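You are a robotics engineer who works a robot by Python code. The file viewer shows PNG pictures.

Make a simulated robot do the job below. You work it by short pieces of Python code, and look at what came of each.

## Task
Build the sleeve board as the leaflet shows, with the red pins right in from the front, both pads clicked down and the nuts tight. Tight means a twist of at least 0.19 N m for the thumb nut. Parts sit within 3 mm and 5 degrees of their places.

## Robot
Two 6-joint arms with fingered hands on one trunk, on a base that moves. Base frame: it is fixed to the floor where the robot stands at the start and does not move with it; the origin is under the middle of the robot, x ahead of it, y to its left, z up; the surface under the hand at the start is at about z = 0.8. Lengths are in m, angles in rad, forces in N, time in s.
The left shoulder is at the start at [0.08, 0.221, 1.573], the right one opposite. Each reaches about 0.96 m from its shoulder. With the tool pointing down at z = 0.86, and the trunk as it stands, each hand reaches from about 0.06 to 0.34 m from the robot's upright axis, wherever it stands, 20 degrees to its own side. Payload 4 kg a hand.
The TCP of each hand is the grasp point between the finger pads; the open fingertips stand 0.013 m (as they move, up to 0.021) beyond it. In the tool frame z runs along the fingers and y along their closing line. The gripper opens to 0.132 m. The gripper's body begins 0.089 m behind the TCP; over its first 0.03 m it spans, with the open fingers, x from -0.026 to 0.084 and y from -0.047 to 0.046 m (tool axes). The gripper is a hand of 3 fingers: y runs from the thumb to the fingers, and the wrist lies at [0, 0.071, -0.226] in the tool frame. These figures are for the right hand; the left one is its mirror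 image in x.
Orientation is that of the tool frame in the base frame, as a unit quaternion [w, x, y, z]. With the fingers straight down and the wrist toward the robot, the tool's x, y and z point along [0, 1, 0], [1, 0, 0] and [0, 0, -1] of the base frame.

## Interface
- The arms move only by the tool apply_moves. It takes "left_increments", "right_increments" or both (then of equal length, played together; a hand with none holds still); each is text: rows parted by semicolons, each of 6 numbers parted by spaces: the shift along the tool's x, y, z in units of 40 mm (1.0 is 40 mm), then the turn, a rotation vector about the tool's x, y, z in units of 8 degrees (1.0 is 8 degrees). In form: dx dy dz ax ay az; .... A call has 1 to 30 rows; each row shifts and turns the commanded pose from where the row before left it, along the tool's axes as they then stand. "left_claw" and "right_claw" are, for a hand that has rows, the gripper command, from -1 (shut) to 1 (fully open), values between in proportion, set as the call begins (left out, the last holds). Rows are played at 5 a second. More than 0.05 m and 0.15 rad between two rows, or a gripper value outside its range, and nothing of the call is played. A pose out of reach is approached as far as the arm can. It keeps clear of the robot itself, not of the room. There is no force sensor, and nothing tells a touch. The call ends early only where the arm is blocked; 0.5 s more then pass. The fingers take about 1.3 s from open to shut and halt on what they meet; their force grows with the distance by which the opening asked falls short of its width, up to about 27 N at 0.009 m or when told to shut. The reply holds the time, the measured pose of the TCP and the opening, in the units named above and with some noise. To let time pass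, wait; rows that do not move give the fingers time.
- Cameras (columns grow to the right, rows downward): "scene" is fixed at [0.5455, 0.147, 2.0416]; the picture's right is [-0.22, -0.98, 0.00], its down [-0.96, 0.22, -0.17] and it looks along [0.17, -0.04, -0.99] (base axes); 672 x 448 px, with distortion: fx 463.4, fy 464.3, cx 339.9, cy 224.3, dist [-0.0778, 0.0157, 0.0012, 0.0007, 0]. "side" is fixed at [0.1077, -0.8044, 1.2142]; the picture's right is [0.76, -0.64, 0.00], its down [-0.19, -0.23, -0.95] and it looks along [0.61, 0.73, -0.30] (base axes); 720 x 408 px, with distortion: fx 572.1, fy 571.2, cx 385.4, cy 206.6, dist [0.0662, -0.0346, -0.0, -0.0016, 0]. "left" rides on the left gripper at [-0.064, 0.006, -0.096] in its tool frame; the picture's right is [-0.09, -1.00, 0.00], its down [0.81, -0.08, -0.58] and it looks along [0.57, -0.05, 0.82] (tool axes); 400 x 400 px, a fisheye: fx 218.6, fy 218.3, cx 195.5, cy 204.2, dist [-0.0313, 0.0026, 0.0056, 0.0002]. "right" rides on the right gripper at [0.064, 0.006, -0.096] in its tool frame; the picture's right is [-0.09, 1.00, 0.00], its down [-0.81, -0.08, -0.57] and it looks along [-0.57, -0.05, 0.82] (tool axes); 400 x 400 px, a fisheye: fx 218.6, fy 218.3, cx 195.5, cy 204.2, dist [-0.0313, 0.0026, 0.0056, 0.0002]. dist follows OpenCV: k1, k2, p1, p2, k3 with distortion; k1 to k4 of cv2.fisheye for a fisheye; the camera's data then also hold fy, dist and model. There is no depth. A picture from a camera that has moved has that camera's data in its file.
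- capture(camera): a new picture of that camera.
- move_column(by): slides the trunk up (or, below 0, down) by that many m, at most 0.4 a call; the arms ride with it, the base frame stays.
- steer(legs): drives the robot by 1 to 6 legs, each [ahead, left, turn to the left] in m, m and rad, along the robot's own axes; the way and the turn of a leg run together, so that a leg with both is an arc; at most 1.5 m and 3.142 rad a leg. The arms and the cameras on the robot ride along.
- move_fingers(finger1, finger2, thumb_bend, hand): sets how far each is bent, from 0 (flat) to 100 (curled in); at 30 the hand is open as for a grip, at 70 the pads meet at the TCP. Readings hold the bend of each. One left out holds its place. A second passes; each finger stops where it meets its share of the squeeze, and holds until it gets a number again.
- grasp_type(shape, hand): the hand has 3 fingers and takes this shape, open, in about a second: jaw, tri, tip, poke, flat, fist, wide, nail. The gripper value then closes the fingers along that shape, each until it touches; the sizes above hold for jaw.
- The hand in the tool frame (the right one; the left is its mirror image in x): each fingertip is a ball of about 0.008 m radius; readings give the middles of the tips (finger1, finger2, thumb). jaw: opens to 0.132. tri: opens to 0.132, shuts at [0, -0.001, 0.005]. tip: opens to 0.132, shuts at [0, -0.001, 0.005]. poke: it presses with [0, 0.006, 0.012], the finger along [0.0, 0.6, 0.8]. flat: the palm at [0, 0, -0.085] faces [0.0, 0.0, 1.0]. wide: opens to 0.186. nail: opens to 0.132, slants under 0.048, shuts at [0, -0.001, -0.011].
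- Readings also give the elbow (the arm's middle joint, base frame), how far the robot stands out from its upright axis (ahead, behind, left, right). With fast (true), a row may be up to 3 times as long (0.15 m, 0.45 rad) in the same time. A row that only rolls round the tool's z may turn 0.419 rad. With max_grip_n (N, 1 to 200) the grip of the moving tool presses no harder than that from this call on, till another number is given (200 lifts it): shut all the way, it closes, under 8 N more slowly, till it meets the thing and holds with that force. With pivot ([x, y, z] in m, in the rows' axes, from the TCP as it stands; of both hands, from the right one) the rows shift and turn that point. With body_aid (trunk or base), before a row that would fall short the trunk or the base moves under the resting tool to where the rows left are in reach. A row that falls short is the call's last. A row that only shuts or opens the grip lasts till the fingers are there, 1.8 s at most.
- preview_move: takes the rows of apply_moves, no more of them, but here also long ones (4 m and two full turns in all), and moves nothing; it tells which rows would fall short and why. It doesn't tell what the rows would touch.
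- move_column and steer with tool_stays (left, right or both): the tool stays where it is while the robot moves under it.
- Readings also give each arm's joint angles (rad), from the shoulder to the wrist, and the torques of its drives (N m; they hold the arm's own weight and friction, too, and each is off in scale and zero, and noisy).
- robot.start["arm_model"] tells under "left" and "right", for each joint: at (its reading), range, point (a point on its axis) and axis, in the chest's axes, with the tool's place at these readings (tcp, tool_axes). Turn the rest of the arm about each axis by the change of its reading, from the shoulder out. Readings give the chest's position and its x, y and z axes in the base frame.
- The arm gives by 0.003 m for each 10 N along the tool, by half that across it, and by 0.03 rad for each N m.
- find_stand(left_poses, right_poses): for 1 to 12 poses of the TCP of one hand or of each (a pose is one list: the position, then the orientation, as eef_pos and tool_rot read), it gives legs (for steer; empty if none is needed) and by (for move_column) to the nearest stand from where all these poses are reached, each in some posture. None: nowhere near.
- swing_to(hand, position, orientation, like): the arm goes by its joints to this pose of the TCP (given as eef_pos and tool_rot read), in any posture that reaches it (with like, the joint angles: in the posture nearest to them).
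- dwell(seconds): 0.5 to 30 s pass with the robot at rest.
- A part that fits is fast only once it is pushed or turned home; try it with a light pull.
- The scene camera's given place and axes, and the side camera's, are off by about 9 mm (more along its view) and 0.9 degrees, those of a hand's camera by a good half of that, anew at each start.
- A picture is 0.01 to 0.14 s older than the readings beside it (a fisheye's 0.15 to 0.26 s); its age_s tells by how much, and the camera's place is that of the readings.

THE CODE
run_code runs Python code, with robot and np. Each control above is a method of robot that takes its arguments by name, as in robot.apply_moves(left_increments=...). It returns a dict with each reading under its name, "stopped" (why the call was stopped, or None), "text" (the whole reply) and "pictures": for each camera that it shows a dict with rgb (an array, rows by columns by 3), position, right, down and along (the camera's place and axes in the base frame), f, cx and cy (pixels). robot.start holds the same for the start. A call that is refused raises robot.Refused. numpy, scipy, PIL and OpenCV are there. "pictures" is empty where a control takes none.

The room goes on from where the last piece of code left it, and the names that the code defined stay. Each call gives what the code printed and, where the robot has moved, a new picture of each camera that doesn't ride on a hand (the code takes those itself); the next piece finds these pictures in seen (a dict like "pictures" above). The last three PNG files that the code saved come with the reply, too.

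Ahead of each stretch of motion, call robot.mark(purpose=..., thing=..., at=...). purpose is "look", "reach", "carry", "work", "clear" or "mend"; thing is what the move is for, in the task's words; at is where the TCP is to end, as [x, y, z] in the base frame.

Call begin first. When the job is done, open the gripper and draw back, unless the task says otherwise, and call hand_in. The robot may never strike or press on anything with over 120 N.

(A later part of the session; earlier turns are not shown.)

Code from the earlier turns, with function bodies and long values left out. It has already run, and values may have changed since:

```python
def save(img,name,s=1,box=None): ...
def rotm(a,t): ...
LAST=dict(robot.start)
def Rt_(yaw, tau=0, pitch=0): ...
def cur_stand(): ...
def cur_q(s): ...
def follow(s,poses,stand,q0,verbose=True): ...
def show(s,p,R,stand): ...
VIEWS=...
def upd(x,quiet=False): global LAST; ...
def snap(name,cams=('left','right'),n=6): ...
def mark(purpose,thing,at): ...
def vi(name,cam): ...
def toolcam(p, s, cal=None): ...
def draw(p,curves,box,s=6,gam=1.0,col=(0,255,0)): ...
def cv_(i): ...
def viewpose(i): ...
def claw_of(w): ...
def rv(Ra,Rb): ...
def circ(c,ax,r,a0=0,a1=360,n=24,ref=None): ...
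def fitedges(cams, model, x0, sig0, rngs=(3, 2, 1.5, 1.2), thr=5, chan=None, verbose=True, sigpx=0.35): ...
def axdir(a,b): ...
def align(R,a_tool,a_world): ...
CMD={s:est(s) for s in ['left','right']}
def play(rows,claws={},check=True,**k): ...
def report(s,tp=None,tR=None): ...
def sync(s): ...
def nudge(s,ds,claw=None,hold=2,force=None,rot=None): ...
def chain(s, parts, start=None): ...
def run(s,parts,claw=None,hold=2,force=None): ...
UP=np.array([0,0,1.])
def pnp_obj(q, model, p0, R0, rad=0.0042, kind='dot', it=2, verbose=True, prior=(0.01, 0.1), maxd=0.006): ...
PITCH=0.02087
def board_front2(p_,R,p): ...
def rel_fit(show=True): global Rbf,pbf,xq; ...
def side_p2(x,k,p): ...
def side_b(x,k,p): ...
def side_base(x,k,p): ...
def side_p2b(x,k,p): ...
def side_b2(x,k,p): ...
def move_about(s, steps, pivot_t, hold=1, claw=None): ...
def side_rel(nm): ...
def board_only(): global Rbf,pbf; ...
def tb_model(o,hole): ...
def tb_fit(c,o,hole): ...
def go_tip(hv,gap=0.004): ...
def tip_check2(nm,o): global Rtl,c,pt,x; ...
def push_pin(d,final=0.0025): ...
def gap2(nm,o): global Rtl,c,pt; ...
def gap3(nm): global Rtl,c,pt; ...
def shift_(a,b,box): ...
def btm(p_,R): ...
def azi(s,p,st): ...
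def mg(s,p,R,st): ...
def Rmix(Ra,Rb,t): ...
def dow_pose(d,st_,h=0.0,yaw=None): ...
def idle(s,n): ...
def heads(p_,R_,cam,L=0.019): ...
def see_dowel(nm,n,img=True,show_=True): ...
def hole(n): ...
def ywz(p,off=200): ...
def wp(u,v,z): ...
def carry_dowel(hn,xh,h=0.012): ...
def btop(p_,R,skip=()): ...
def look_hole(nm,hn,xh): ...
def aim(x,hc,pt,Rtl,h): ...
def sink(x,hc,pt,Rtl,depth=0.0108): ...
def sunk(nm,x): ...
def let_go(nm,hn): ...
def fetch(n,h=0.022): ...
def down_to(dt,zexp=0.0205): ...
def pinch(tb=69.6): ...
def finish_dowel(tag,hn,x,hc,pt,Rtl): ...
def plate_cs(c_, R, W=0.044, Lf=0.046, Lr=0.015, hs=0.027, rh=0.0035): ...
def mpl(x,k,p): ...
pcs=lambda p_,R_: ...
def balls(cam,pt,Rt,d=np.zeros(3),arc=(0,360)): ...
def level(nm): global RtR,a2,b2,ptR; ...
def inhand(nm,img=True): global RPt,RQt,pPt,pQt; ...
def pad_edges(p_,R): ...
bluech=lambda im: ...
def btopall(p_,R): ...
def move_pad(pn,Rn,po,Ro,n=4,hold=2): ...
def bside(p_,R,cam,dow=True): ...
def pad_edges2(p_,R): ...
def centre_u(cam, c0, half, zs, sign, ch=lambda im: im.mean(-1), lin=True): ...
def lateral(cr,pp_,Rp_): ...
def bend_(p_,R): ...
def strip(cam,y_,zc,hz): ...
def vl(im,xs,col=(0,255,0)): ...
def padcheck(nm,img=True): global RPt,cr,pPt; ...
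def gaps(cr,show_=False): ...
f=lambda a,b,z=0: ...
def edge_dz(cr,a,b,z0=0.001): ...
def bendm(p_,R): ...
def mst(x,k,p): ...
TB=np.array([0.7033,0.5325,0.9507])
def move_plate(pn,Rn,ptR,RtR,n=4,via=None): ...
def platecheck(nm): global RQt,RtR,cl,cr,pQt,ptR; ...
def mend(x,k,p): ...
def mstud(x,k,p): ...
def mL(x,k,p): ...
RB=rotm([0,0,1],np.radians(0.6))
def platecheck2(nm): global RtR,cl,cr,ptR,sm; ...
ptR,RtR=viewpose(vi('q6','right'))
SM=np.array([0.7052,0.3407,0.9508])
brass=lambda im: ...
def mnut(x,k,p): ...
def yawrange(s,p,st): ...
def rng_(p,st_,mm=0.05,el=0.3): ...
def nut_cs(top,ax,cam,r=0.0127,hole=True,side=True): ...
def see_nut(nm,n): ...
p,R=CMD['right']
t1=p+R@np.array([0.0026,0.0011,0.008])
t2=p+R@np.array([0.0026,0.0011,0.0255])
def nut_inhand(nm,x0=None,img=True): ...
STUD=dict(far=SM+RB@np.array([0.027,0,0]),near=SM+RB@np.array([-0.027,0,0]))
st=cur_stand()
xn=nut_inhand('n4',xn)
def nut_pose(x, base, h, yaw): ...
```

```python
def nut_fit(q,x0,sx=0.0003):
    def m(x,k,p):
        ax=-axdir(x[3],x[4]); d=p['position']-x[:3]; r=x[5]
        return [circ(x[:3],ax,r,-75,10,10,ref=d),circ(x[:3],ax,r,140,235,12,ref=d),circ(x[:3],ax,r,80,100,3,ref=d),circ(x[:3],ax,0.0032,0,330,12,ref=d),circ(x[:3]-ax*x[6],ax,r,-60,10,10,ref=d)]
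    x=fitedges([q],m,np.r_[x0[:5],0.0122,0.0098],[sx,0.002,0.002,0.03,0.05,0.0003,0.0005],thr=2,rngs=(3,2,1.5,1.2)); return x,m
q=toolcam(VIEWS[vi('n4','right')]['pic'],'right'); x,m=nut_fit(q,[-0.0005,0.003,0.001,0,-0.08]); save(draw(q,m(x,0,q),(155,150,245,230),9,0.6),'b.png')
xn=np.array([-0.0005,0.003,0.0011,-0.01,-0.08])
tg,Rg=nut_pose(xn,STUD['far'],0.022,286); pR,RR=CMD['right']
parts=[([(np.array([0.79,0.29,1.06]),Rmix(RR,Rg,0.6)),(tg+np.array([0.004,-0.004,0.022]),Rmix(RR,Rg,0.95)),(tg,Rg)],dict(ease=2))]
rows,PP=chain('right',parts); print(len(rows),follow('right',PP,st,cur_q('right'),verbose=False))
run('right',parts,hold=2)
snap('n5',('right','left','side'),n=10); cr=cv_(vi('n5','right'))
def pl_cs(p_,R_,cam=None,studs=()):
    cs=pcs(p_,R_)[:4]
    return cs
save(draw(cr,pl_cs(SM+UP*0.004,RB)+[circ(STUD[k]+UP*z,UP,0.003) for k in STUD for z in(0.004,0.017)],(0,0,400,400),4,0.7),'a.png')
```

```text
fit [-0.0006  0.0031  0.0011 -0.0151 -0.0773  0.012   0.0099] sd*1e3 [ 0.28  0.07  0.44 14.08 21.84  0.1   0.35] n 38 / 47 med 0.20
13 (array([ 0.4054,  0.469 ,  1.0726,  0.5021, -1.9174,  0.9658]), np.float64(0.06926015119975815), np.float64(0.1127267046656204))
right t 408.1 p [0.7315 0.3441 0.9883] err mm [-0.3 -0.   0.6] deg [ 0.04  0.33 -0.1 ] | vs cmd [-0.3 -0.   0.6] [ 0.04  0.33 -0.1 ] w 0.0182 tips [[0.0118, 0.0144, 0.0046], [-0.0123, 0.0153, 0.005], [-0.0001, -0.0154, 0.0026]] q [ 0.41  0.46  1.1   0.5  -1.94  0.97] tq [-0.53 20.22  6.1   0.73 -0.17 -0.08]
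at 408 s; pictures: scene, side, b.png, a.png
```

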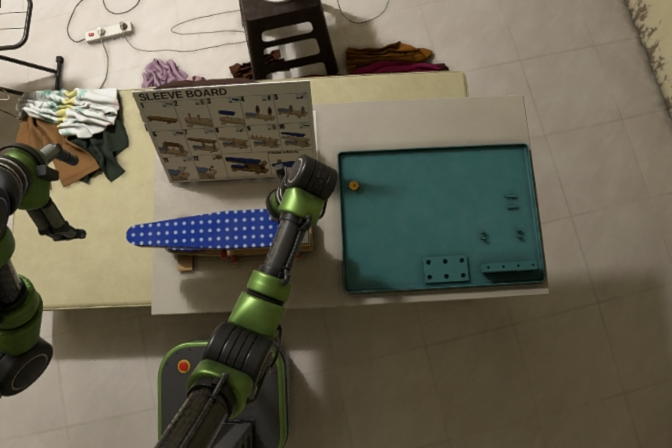

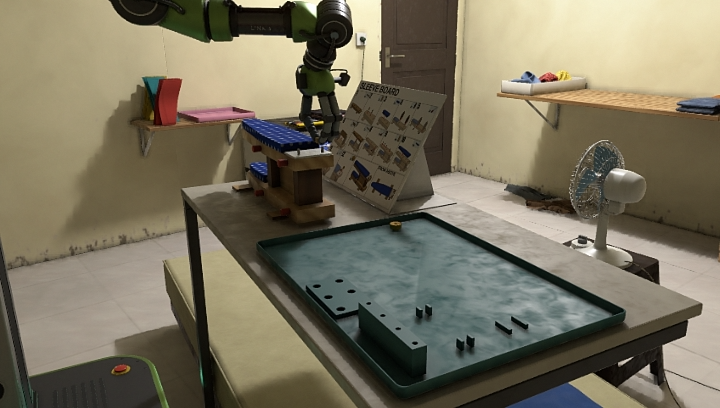

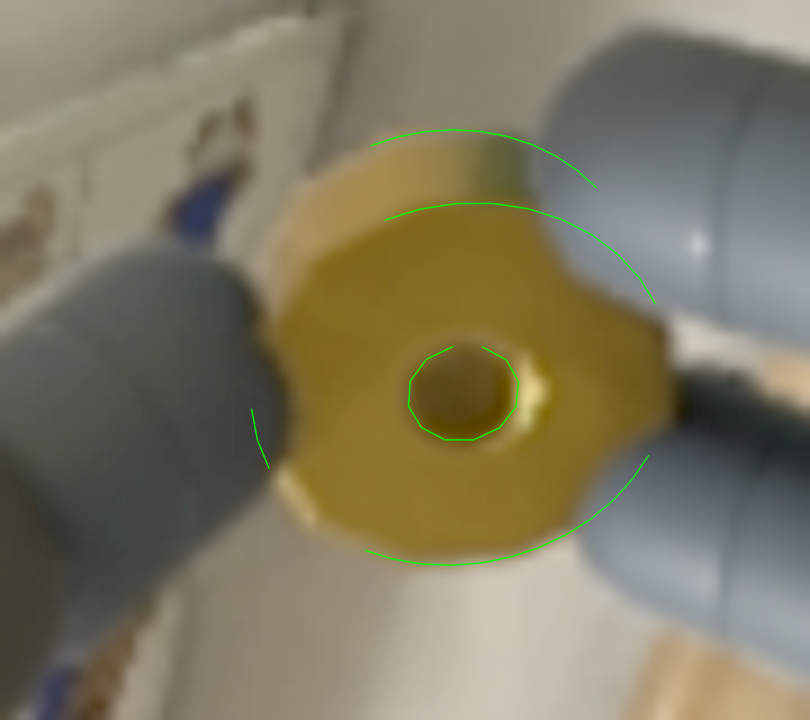

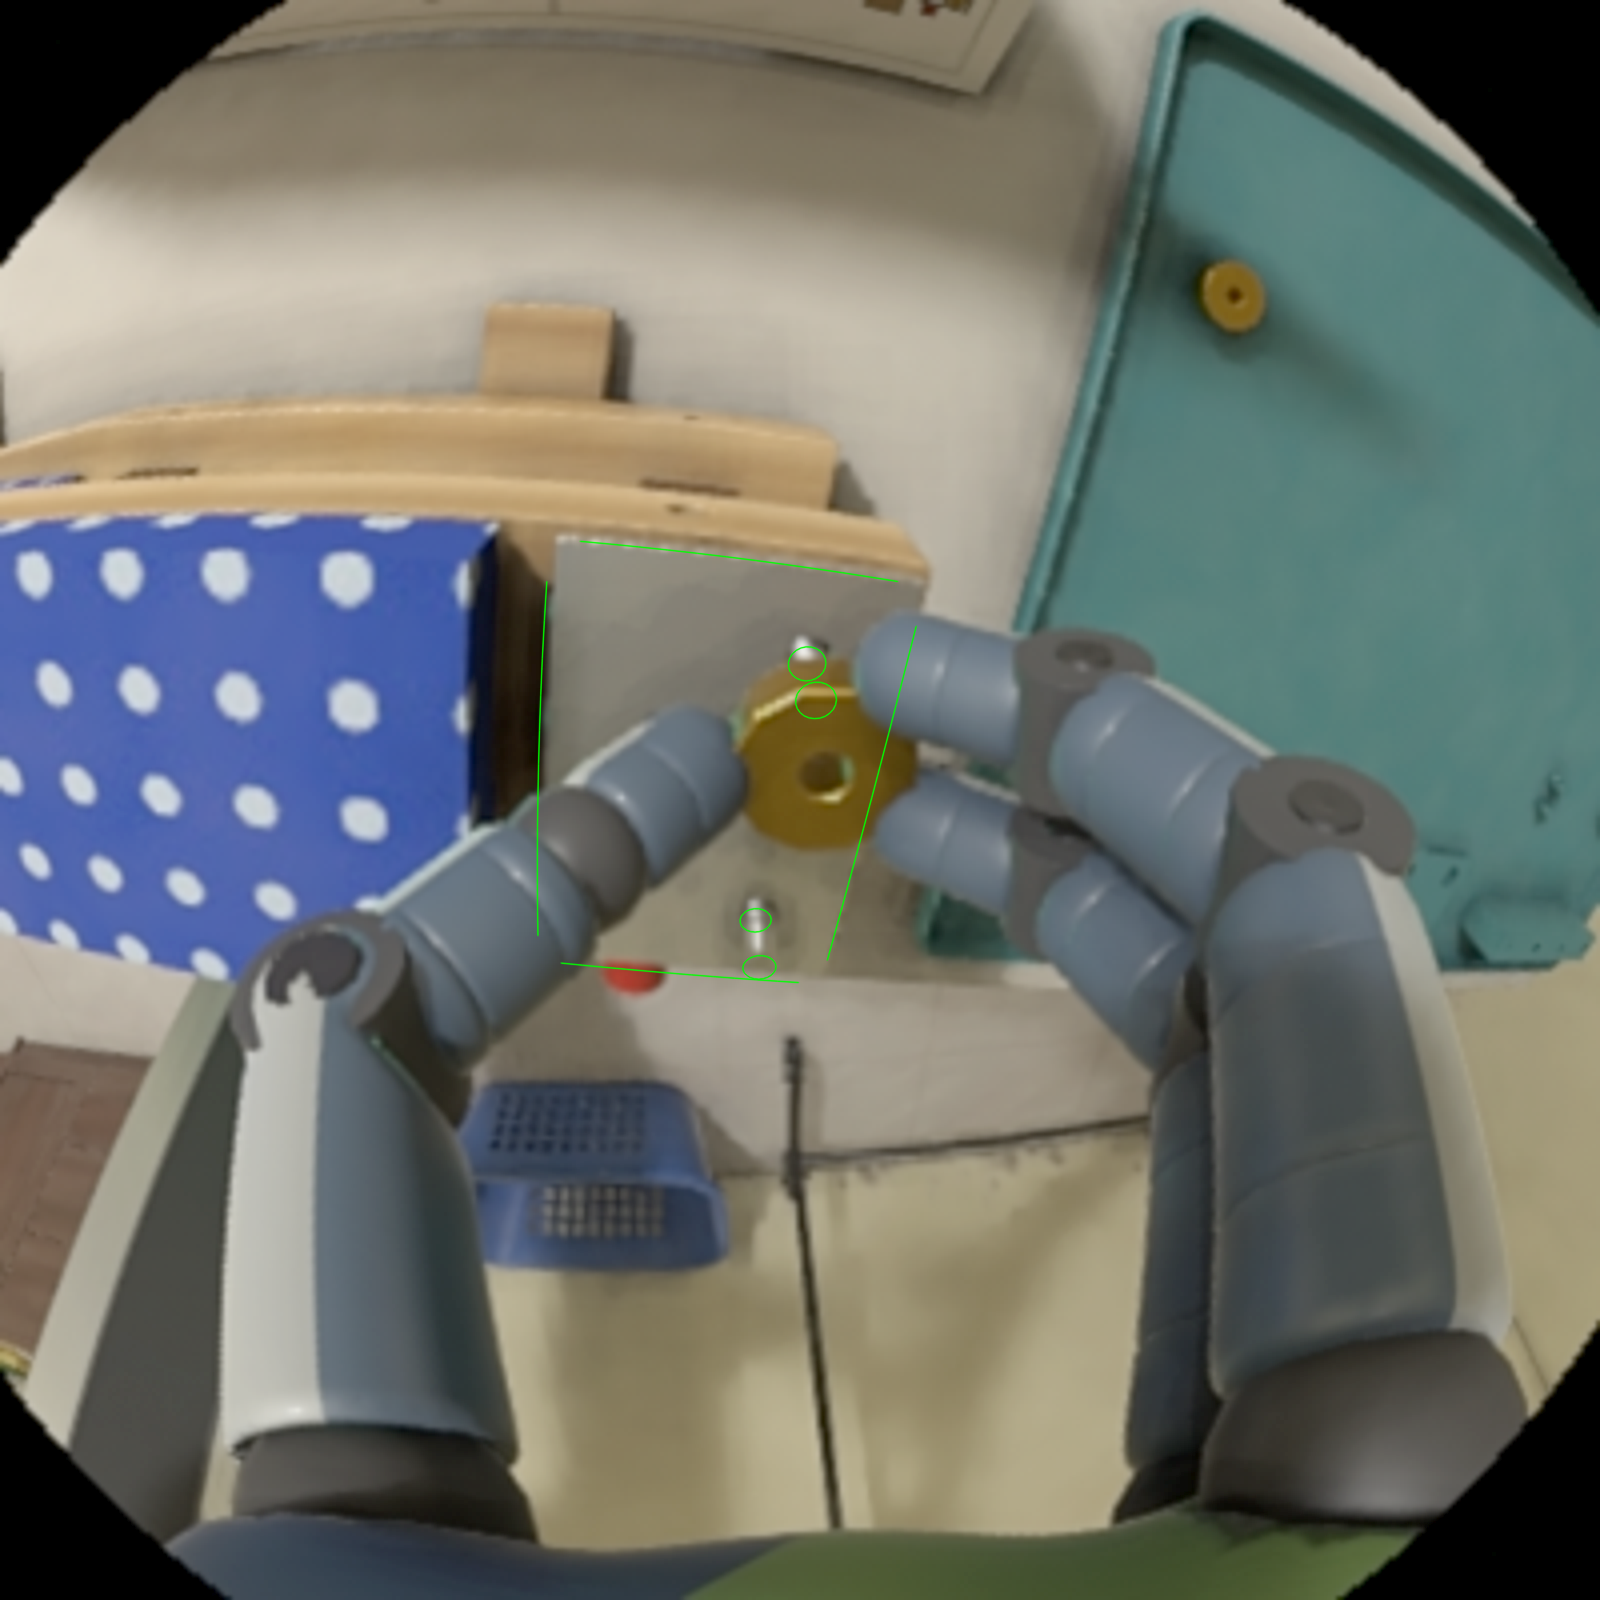

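```python
SPAD=dict(far=np.array([0.0289,-0.2368,-0.02]),near=np.array([-0.0251,-0.2372,-0.02]))
LMOD2={(i,j):np.array([j*PITCH,i*PITCH,0]) for i in range(-8,2) for j in(-1,0,1)}
PADP=[TB+RB@np.array([0,0.045,0.02]),rotm([0,0,1],0.002)]
def nut_vs_stud(nm,k,x0,new=True,n=10):
    global cr,ptR,RtR
    if new: snap(nm,('right',),n=n)
    i=vi(nm,'right'); cr=cv_(i); ptR,RtR=viewpose(i); q=toolcam(VIEWS[i]['pic'],'right')
    a,b=pnp_obj(cr,LMOD2,*PADP,prior=(0.003,0.01)); S_={kk:a+b@SPAD[kk] for kk in SPAD}
    def m(x,kk,p):
        ax=-axdir(x[3],x[4]); d=p['position']-x[:3]; r=0.0121
        return [circ(x[:3],ax,r,-10,60,10,ref=d),circ(x[:3],ax,r,130,200,12,ref=d),circ(x[:3],ax,0.0032,0,330,12,ref=d),circ(x[:3]-ax*0.0099,ax,r,-10,60,10,ref=d)]
    x=fitedges([q],m,x0,[0.0004,0.001,0.001,0.02,0.03],thr=2,rngs=(2.5,2,1.5,1.2),chan=brass)
    ax=RtR@axdir(x[3],x[4]); low=ptR+RtR@x[:3]+ax*0.014
    print('nut underside - stud foot (mm)',((low-S_[k])*1000).round(2),'axis',ax.round(3),'pad tilt',rv(b,PADP[1]).round(2),'stud',S_[k].round(4))
    cs=[ptR+c_@RtR.T for c_ in m(x,0,q)]+[circ(S_[kk]+UP*z,UP,0.003) for kk in S_ for z in(0.004,0.017)]+pcs(0.5*(S_['far']+S_['near'])+UP*0.004,RB)[:4]
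    save(np.hstack([draw(cr,cs,(130,125,245,255),7,0.7),draw(cr,[],(130,125,245,255),7,0.7)]),'a.png')
    return x,low-S_[k]
x,d_=nut_vs_stud('n5','far',xn,new=False)
save(draw(cv_(vi('n5','side')),[circ(STUD['far']+UP*z,UP,r) for z,r in((0.017,0.003),(0.022,0.007),(0.036,0.012))],(290,115,350,165),20,0.6),'b.png')
```

```text
pnp n 11 med px 0.01 sd [0.16 0.11 0.23 2.08 2.16 1.16]
fit [-0.0006  0.0029  0.0018 -0.0558 -0.0372] sd*1e3 [ 0.21  0.08  0.35  9.69 14.26] n 42 / 44 med 0.25
nut underside - stud foot (mm) [-1.46  0.15 23.5 ] axis [-0.037 -0.054 -0.998] pad tilt [-0.24  0.17  0.37] stud [0.732  0.3408 0.9488]
at 408 s; pictures: a.png, b.png
```

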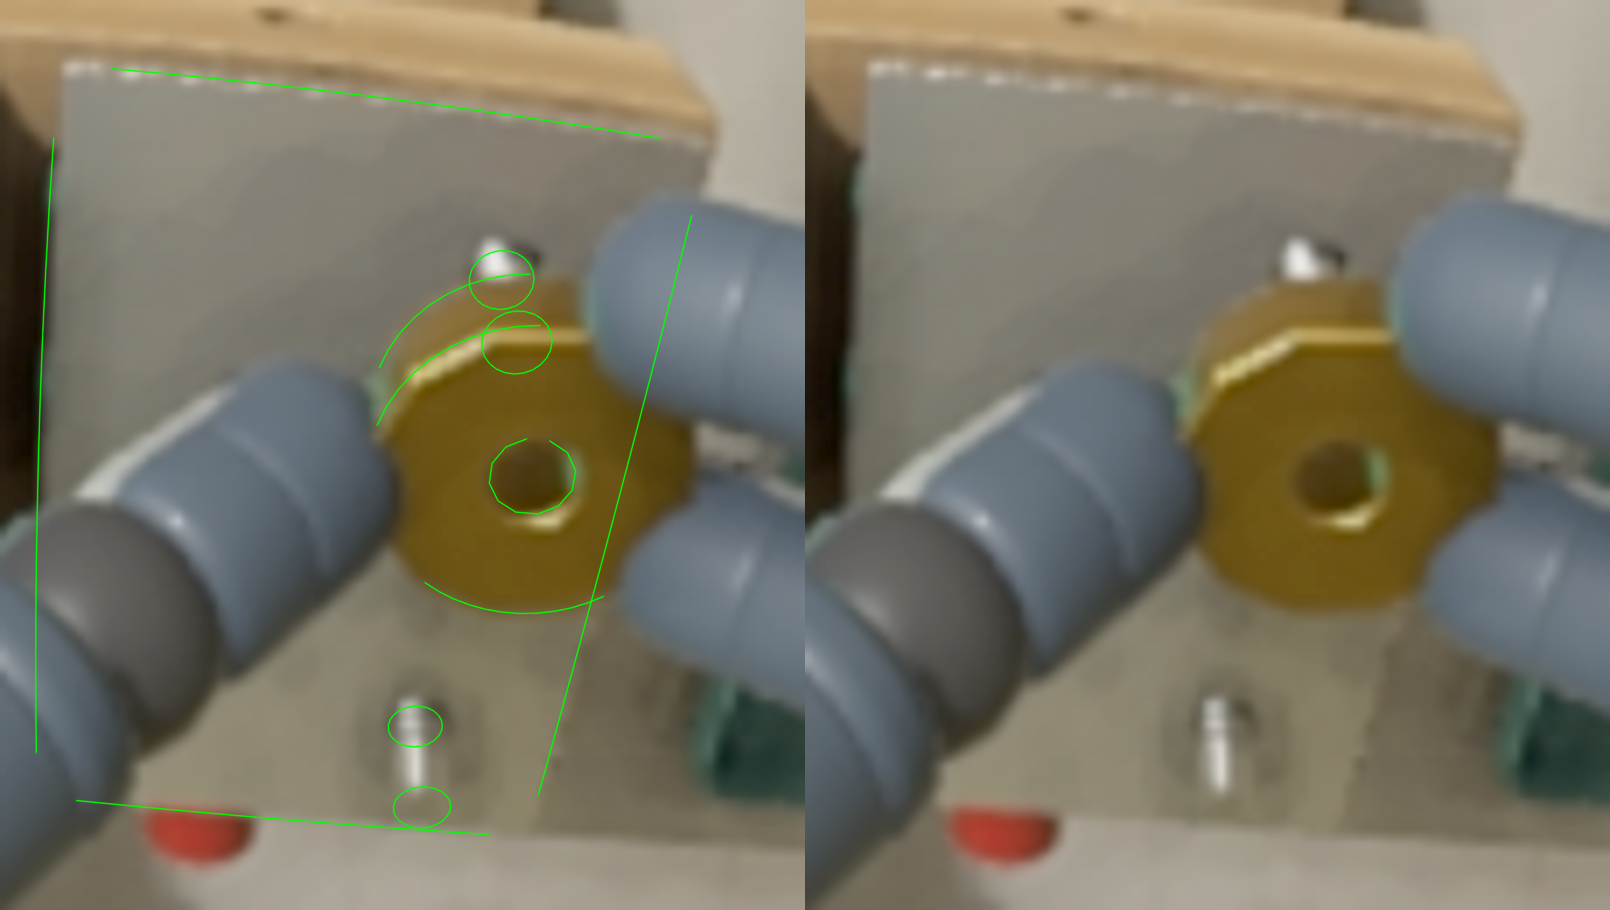

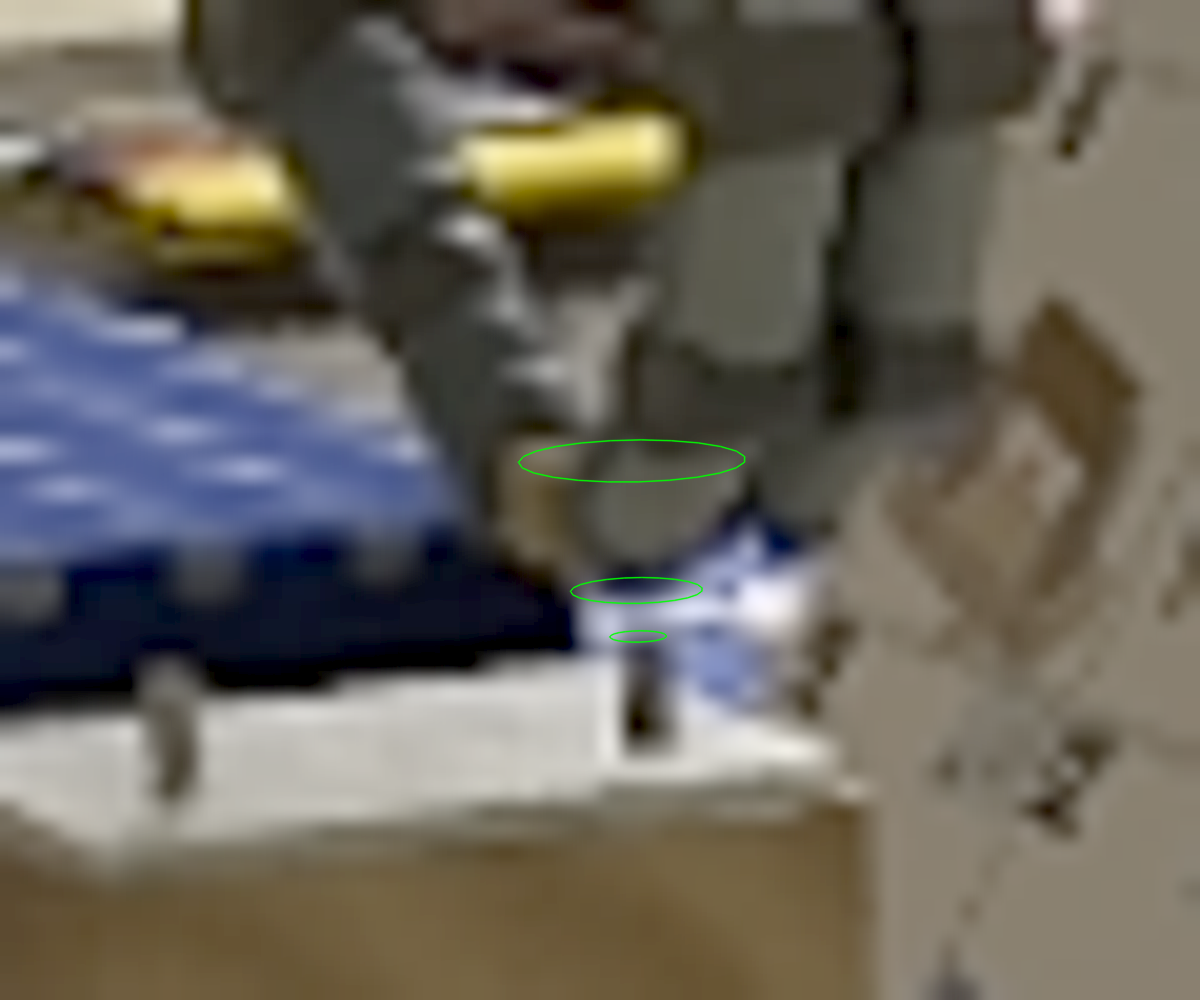

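```python
import inspect
x,off=nut_vs_stud('n6','far',xn)
print(x.round(4), CMD['right'][0], LAST.keys())
print(LAST['text'][:1500])
```

```text
pnp n 11 med px 0.01 sd [0.16 0.11 0.23 2.06 2.15 1.15]
fit [-0.0006  0.0029  0.0016 -0.0568 -0.0405] sd*1e3 [ 0.21  0.07  0.36  9.84 14.71] n 42 / 44 med 0.23
nut underside - stud foot (mm) [-1.43  0.14 23.63] axis [-0.039 -0.051 -0.998] pad tilt [-0.24  0.17  0.37] stud [0.732  0.3408 0.9488]
[-0.0006  0.0029  0.0016 -0.0568 -0.0405] [0.7318 0.3441 0.9877] dict_keys(['stopped', 'text', 'clock', 'left_eef_pos', 'left_tool_rot', 'left_grip_width', 'left_shape', 'left_bend', 'left_fingertips', 'left_joint angles', 'left_joint torques', 'left_elbow', 'right_eef_pos', 'right_tool_rot', 'right_grip_width', 'right_shape', 'right_bend', 'right_fingertips', 'right_joint angles', 'right_joint torques', 'right_elbow', 'trunk travel left (down, up)', 'robot x, y, heading', 'stands out', 'chest position', 'chest axes', 'pictures', 'arm_model', "left joints allow a turn about the tool's z of", "right joints allow a turn about the tool's z of"])
clock: 408.1
left_eef_pos: [0.8136, 0.548, 1.3397]
left_tool_rot: [0.002, -0.668, 0.744, 0.0]
left_grip_width: 0.1069
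left_shape: tip
left_bend: [37.0, 37.0, 38.0]
left_fingertips: [[-0.0119, 0.0624, 0.0047], [0.0121, 0.0618, 0.0044], [0.0, -0.063, 0.0033]]
left_joint angles: [-0.62, 0.639, 0.0, 1.922, -0.459, -1.944, -2.759]
left_joint torques: [0.42, 19.85, -0.09, 5.39, -0.21, 0.42, -0.16]
left_elbow: [0.5828, 0.7138, 1.3045]
right_eef_pos: [0.7807, 0.211, 0.9887]
right_tool_rot: [0.038, 0.998, 0.052, 0.004]
right_grip_width: 0.0182
right_shape: jaw
right_bend: [66.0, 66.0, 65.0]
right_fingertips: [[0.0118, 0.0144, 0.0046], [-0.0123, 0.0153, 0.005], [-0.0001, -0.0154, 0.0026]]
right_joint angles: [0.407, 0.461, 0.0, 1.103, 0.504, -1.937, 0.974]
right_joint torques: [-0.53, 20.22, -1.04, 6.1, 0.73, -0.17, -0.08]
right_elbow: [0.4961, 0.3506, 1.2607]
right joints allow a turn about the tool's z of: [1.92, -0.175]
trunk travel left (down, up): [-0.833, 0.007]
robot x, y, heading: [0.2876, 0.6911, -0.175]
stands out: [0.655, 0.29, 0.318, 0.499]
chest position: [0.2932, 0.6892, 1.5807]
chest axes: [[0.9844, -0.1758, -0.0031], [0.1758, 0.9844, 0.0014], [0.0028, -0.002, 1.0]]
at 408 s; pictures: a.png
```

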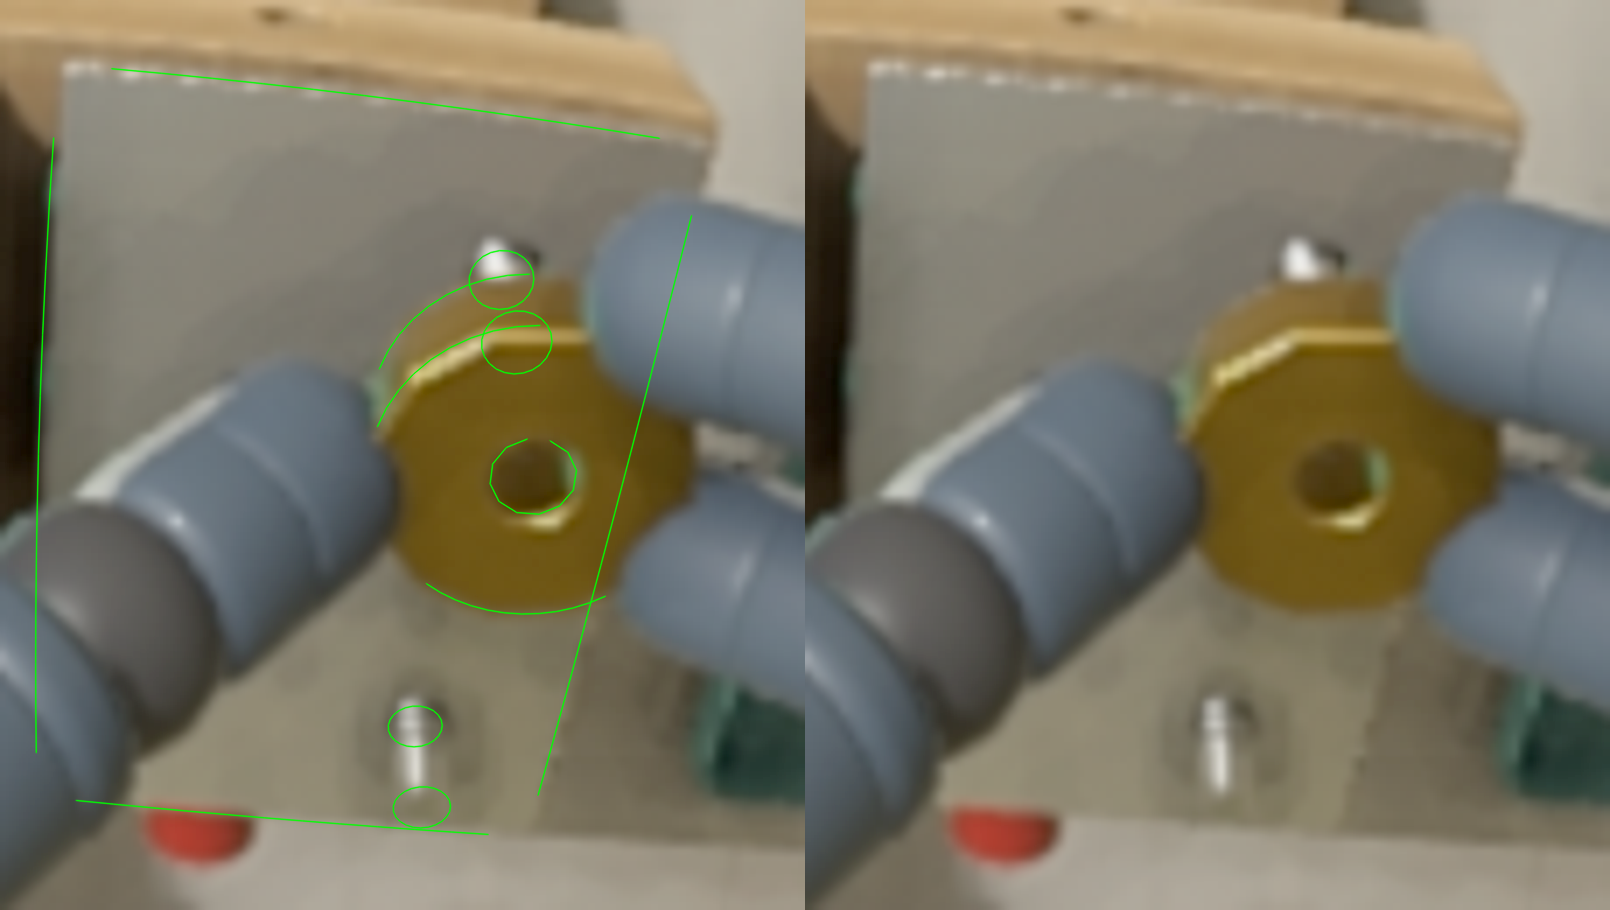

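```python
mark('carry','thumb nut',(0.7335,0.3435,0.978))
nudge('right',[(0.0009,-0.0003,-0.0025),(0.0008,-0.0003,-0.0027)],hold=2)
x,off=nut_vs_stud('n7','far',xn)
```

```text
right t 409.5 p [0.7333 0.3442 0.9826]  | vs cmd [-0.2  0.8  0.1] [ 0.08  0.32 -0.1 ] w 0.0182 tips [[0.0118, 0.0144, 0.0046], [-0.0123, 0.0153, 0.005], [-0.0001, -0.0154, 0.0026]] q [ 0.41  0.47  1.07  0.5  -1.92  0.96] tq [-0.57 20.45  5.54  0.86  0.02 -0.19]
pnp n 10 med px 0.03 sd [0.19 0.14 0.28 2.41 2.79 1.28]
fit [-0.0005  0.0028  0.0014 -0.0679 -0.0268] sd*1e3 [ 0.2   0.07  0.35  9.82 14.43] n 43 / 44 med 0.26
nut underside - stud foot (mm) [ 0.68 -0.01 16.57] axis [-0.046 -0.066 -0.997] pad tilt [-0.03  0.07  0.05] stud [0.7314 0.3405 0.9517]
at 410 s; pictures: scene, side, a.png
```

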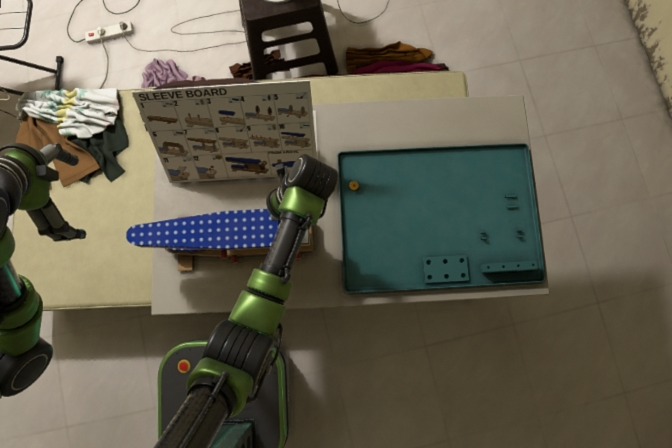

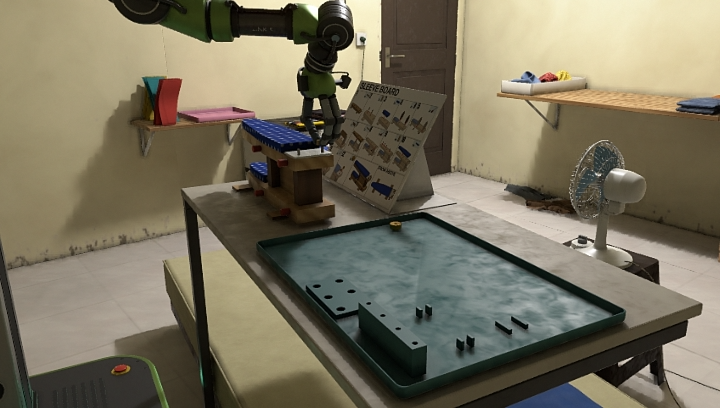

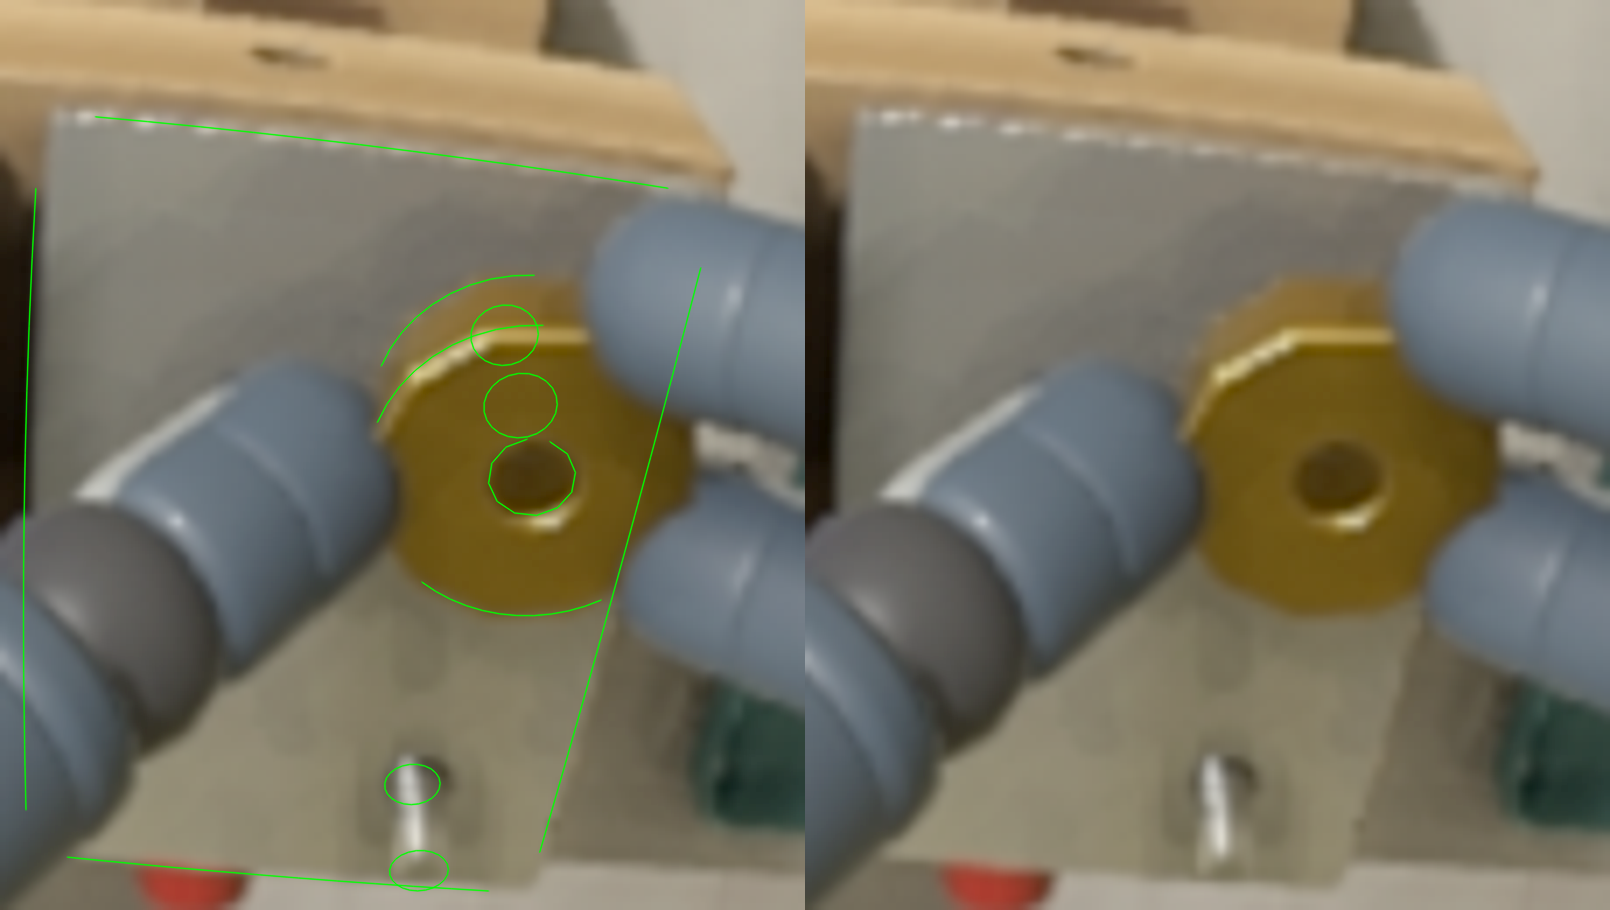

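```python
snap('n7s',('side',),n=12)
i=vi('n7s','side'); cs_=cv_(i)
save(draw(cs_,[],(285,120,345,165),24,0.7),'b.png')
```

```text
at 410 s; pictures: b.png
```

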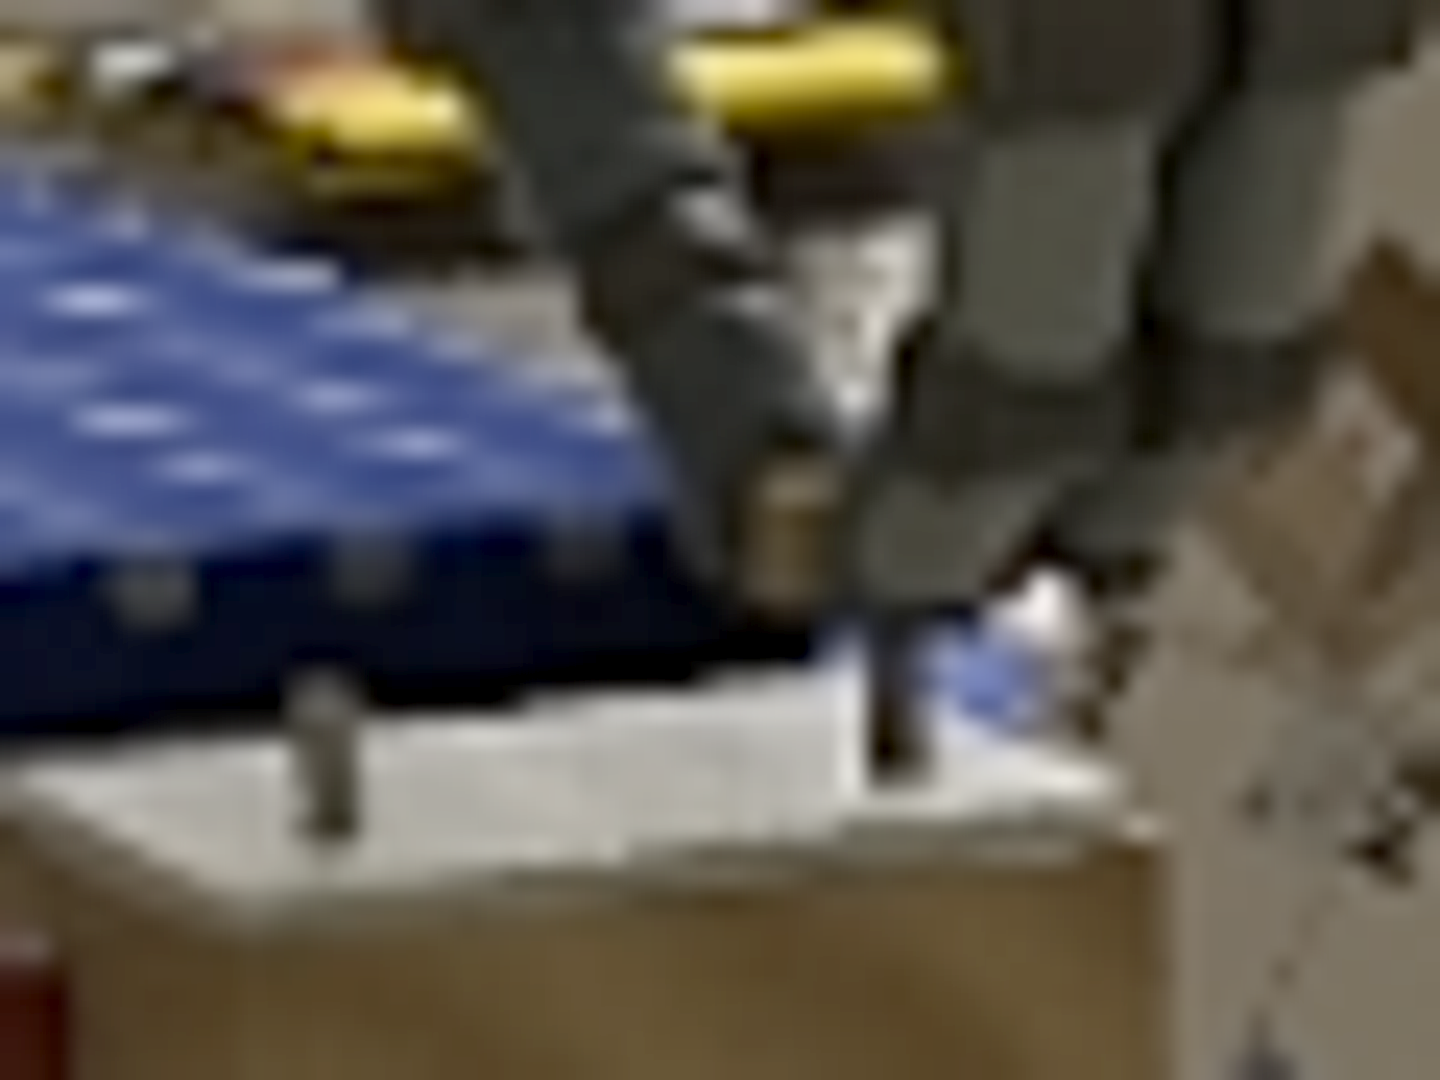

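```python
mark('work','thumb nut',(0.7335,0.3435,0.978))
nudge('right',[(0,0,-0.0015),(0,0,-0.0015),(0,0,-0.001)],hold=2)
x,off=nut_vs_stud('n8','far',xn)
```

```text
right t 410.6 p [0.7323 0.3437 0.979 ]  | vs cmd [-1.2  0.2  0.5] [ 0.1   0.36 -0.15] w 0.0183 tips [[0.0118, 0.0144, 0.0046], [-0.0127, 0.0163, 0.0034], [-0.0001, -0.0154, 0.0026]] q [ 0.41  0.47  1.06  0.5  -1.91  0.96] tq [-0.41 19.57  6.11  0.86 -0.25 -0.12]
pnp n 8 med px 0.01 sd [0.19 0.13 0.29 2.42 2.6  1.24]
fit [-0.0007  0.0026  0.0016 -0.0675 -0.0241] sd*1e3 [ 0.19  0.07  0.34  9.33 14.49] n 44 / 44 med 0.17
nut underside - stud foot (mm) [-0.2  -0.33 11.74] axis [-0.046 -0.067 -0.997] pad tilt [-0.08  0.15  0.11] stud [0.7307 0.3407 0.9515]
at 411 s; pictures: scene, side, a.png
```

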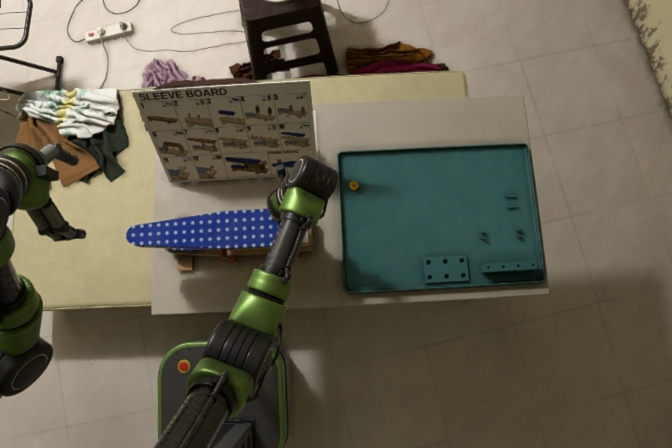

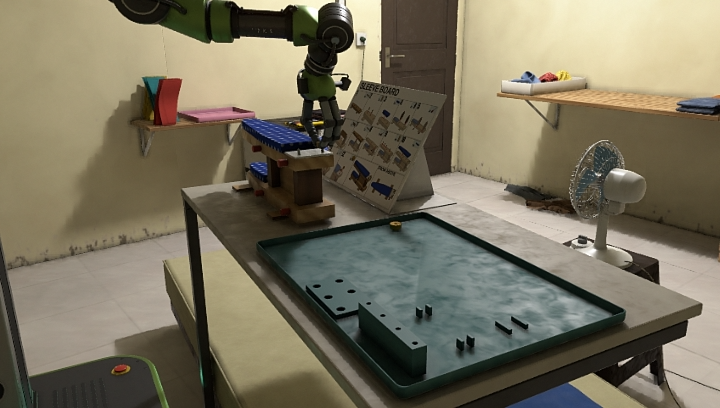

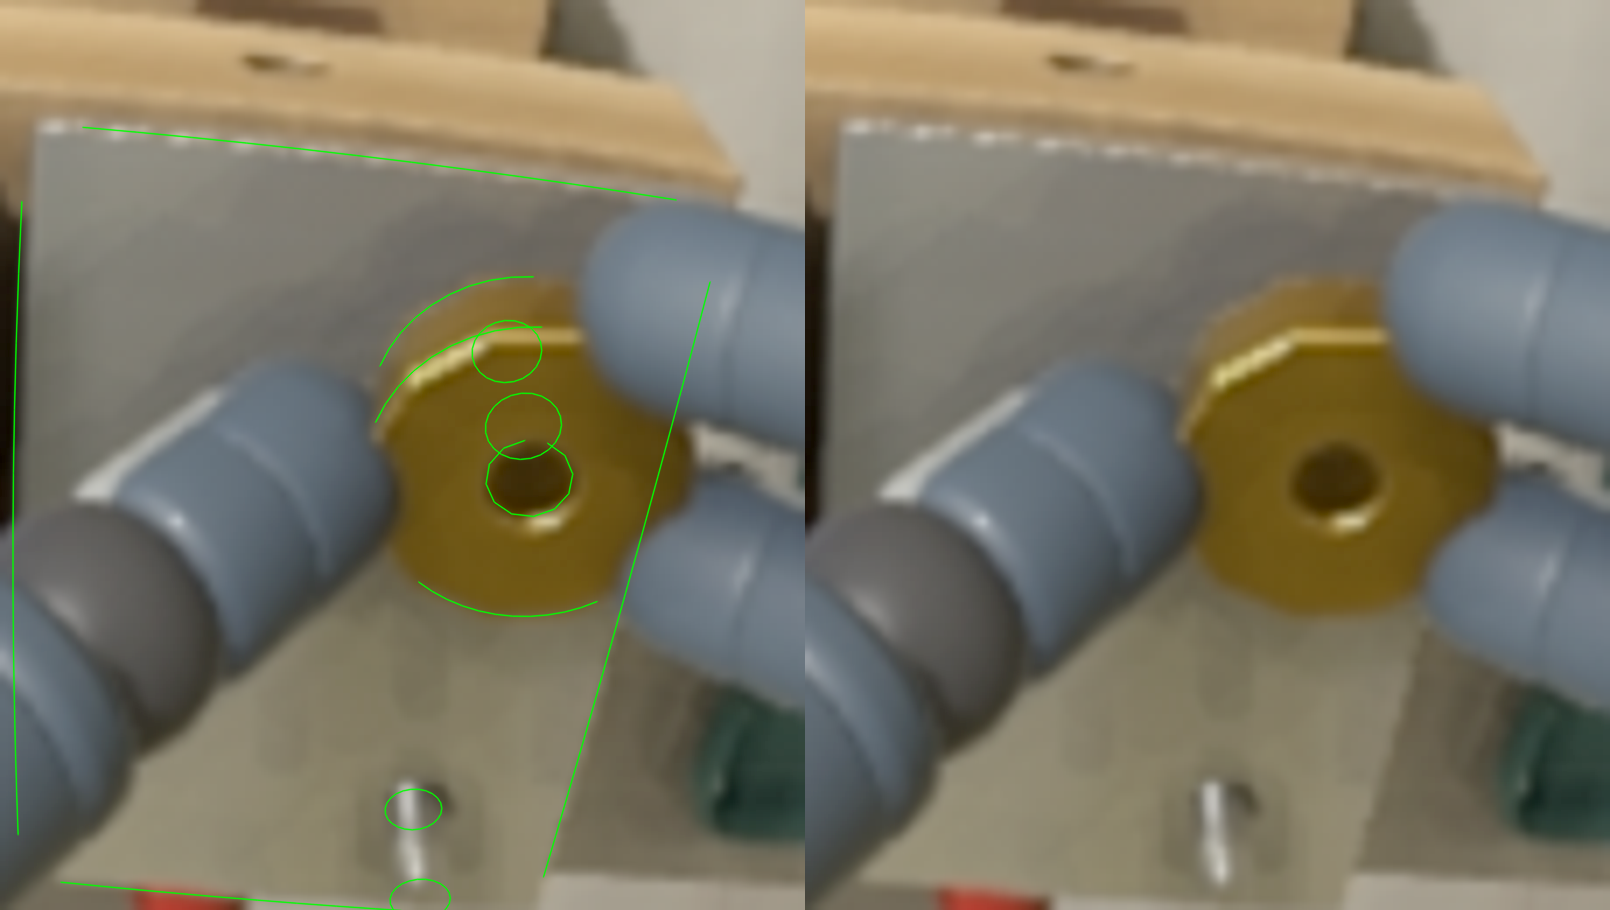

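```python
nudge('right',[(-0.0001,0.0001,-0.0015),(-0.0001,0.0001,-0.0015)],hold=2)
x,off=nut_vs_stud('n9','far',xn)
```

```text
right t 412.0 p [0.7328 0.3429 0.975 ]  | vs cmd [-0.5 -0.8 -0.5] [ 0.08  0.24 -0.21] w 0.0179 tips [[0.0118, 0.0144, 0.0046], [-0.0124, 0.0164, 0.0053], [0.0, -0.0146, 0.003]] q [ 0.41  0.47  1.05  0.5  -1.9   0.95] tq [-1.34 19.86  6.    1.17 -0.45 -0.12]
pnp n 8 med px 0.01 sd [0.19 0.13 0.28 2.3  2.55 1.21]
fit [-0.0007  0.0032  0.0018 -0.0444 -0.0402] sd*1e3 [ 0.21  0.07  0.35  9.84 14.05] n 44 / 44 med 0.24
nut underside - stud foot (mm) [-0.49 -0.91  7.3 ] axis [-0.026 -0.047 -0.999] pad tilt [-0.29  0.03  0.29] stud [0.7327 0.3397 0.9523]
at 412 s; pictures: scene, side, a.png
```

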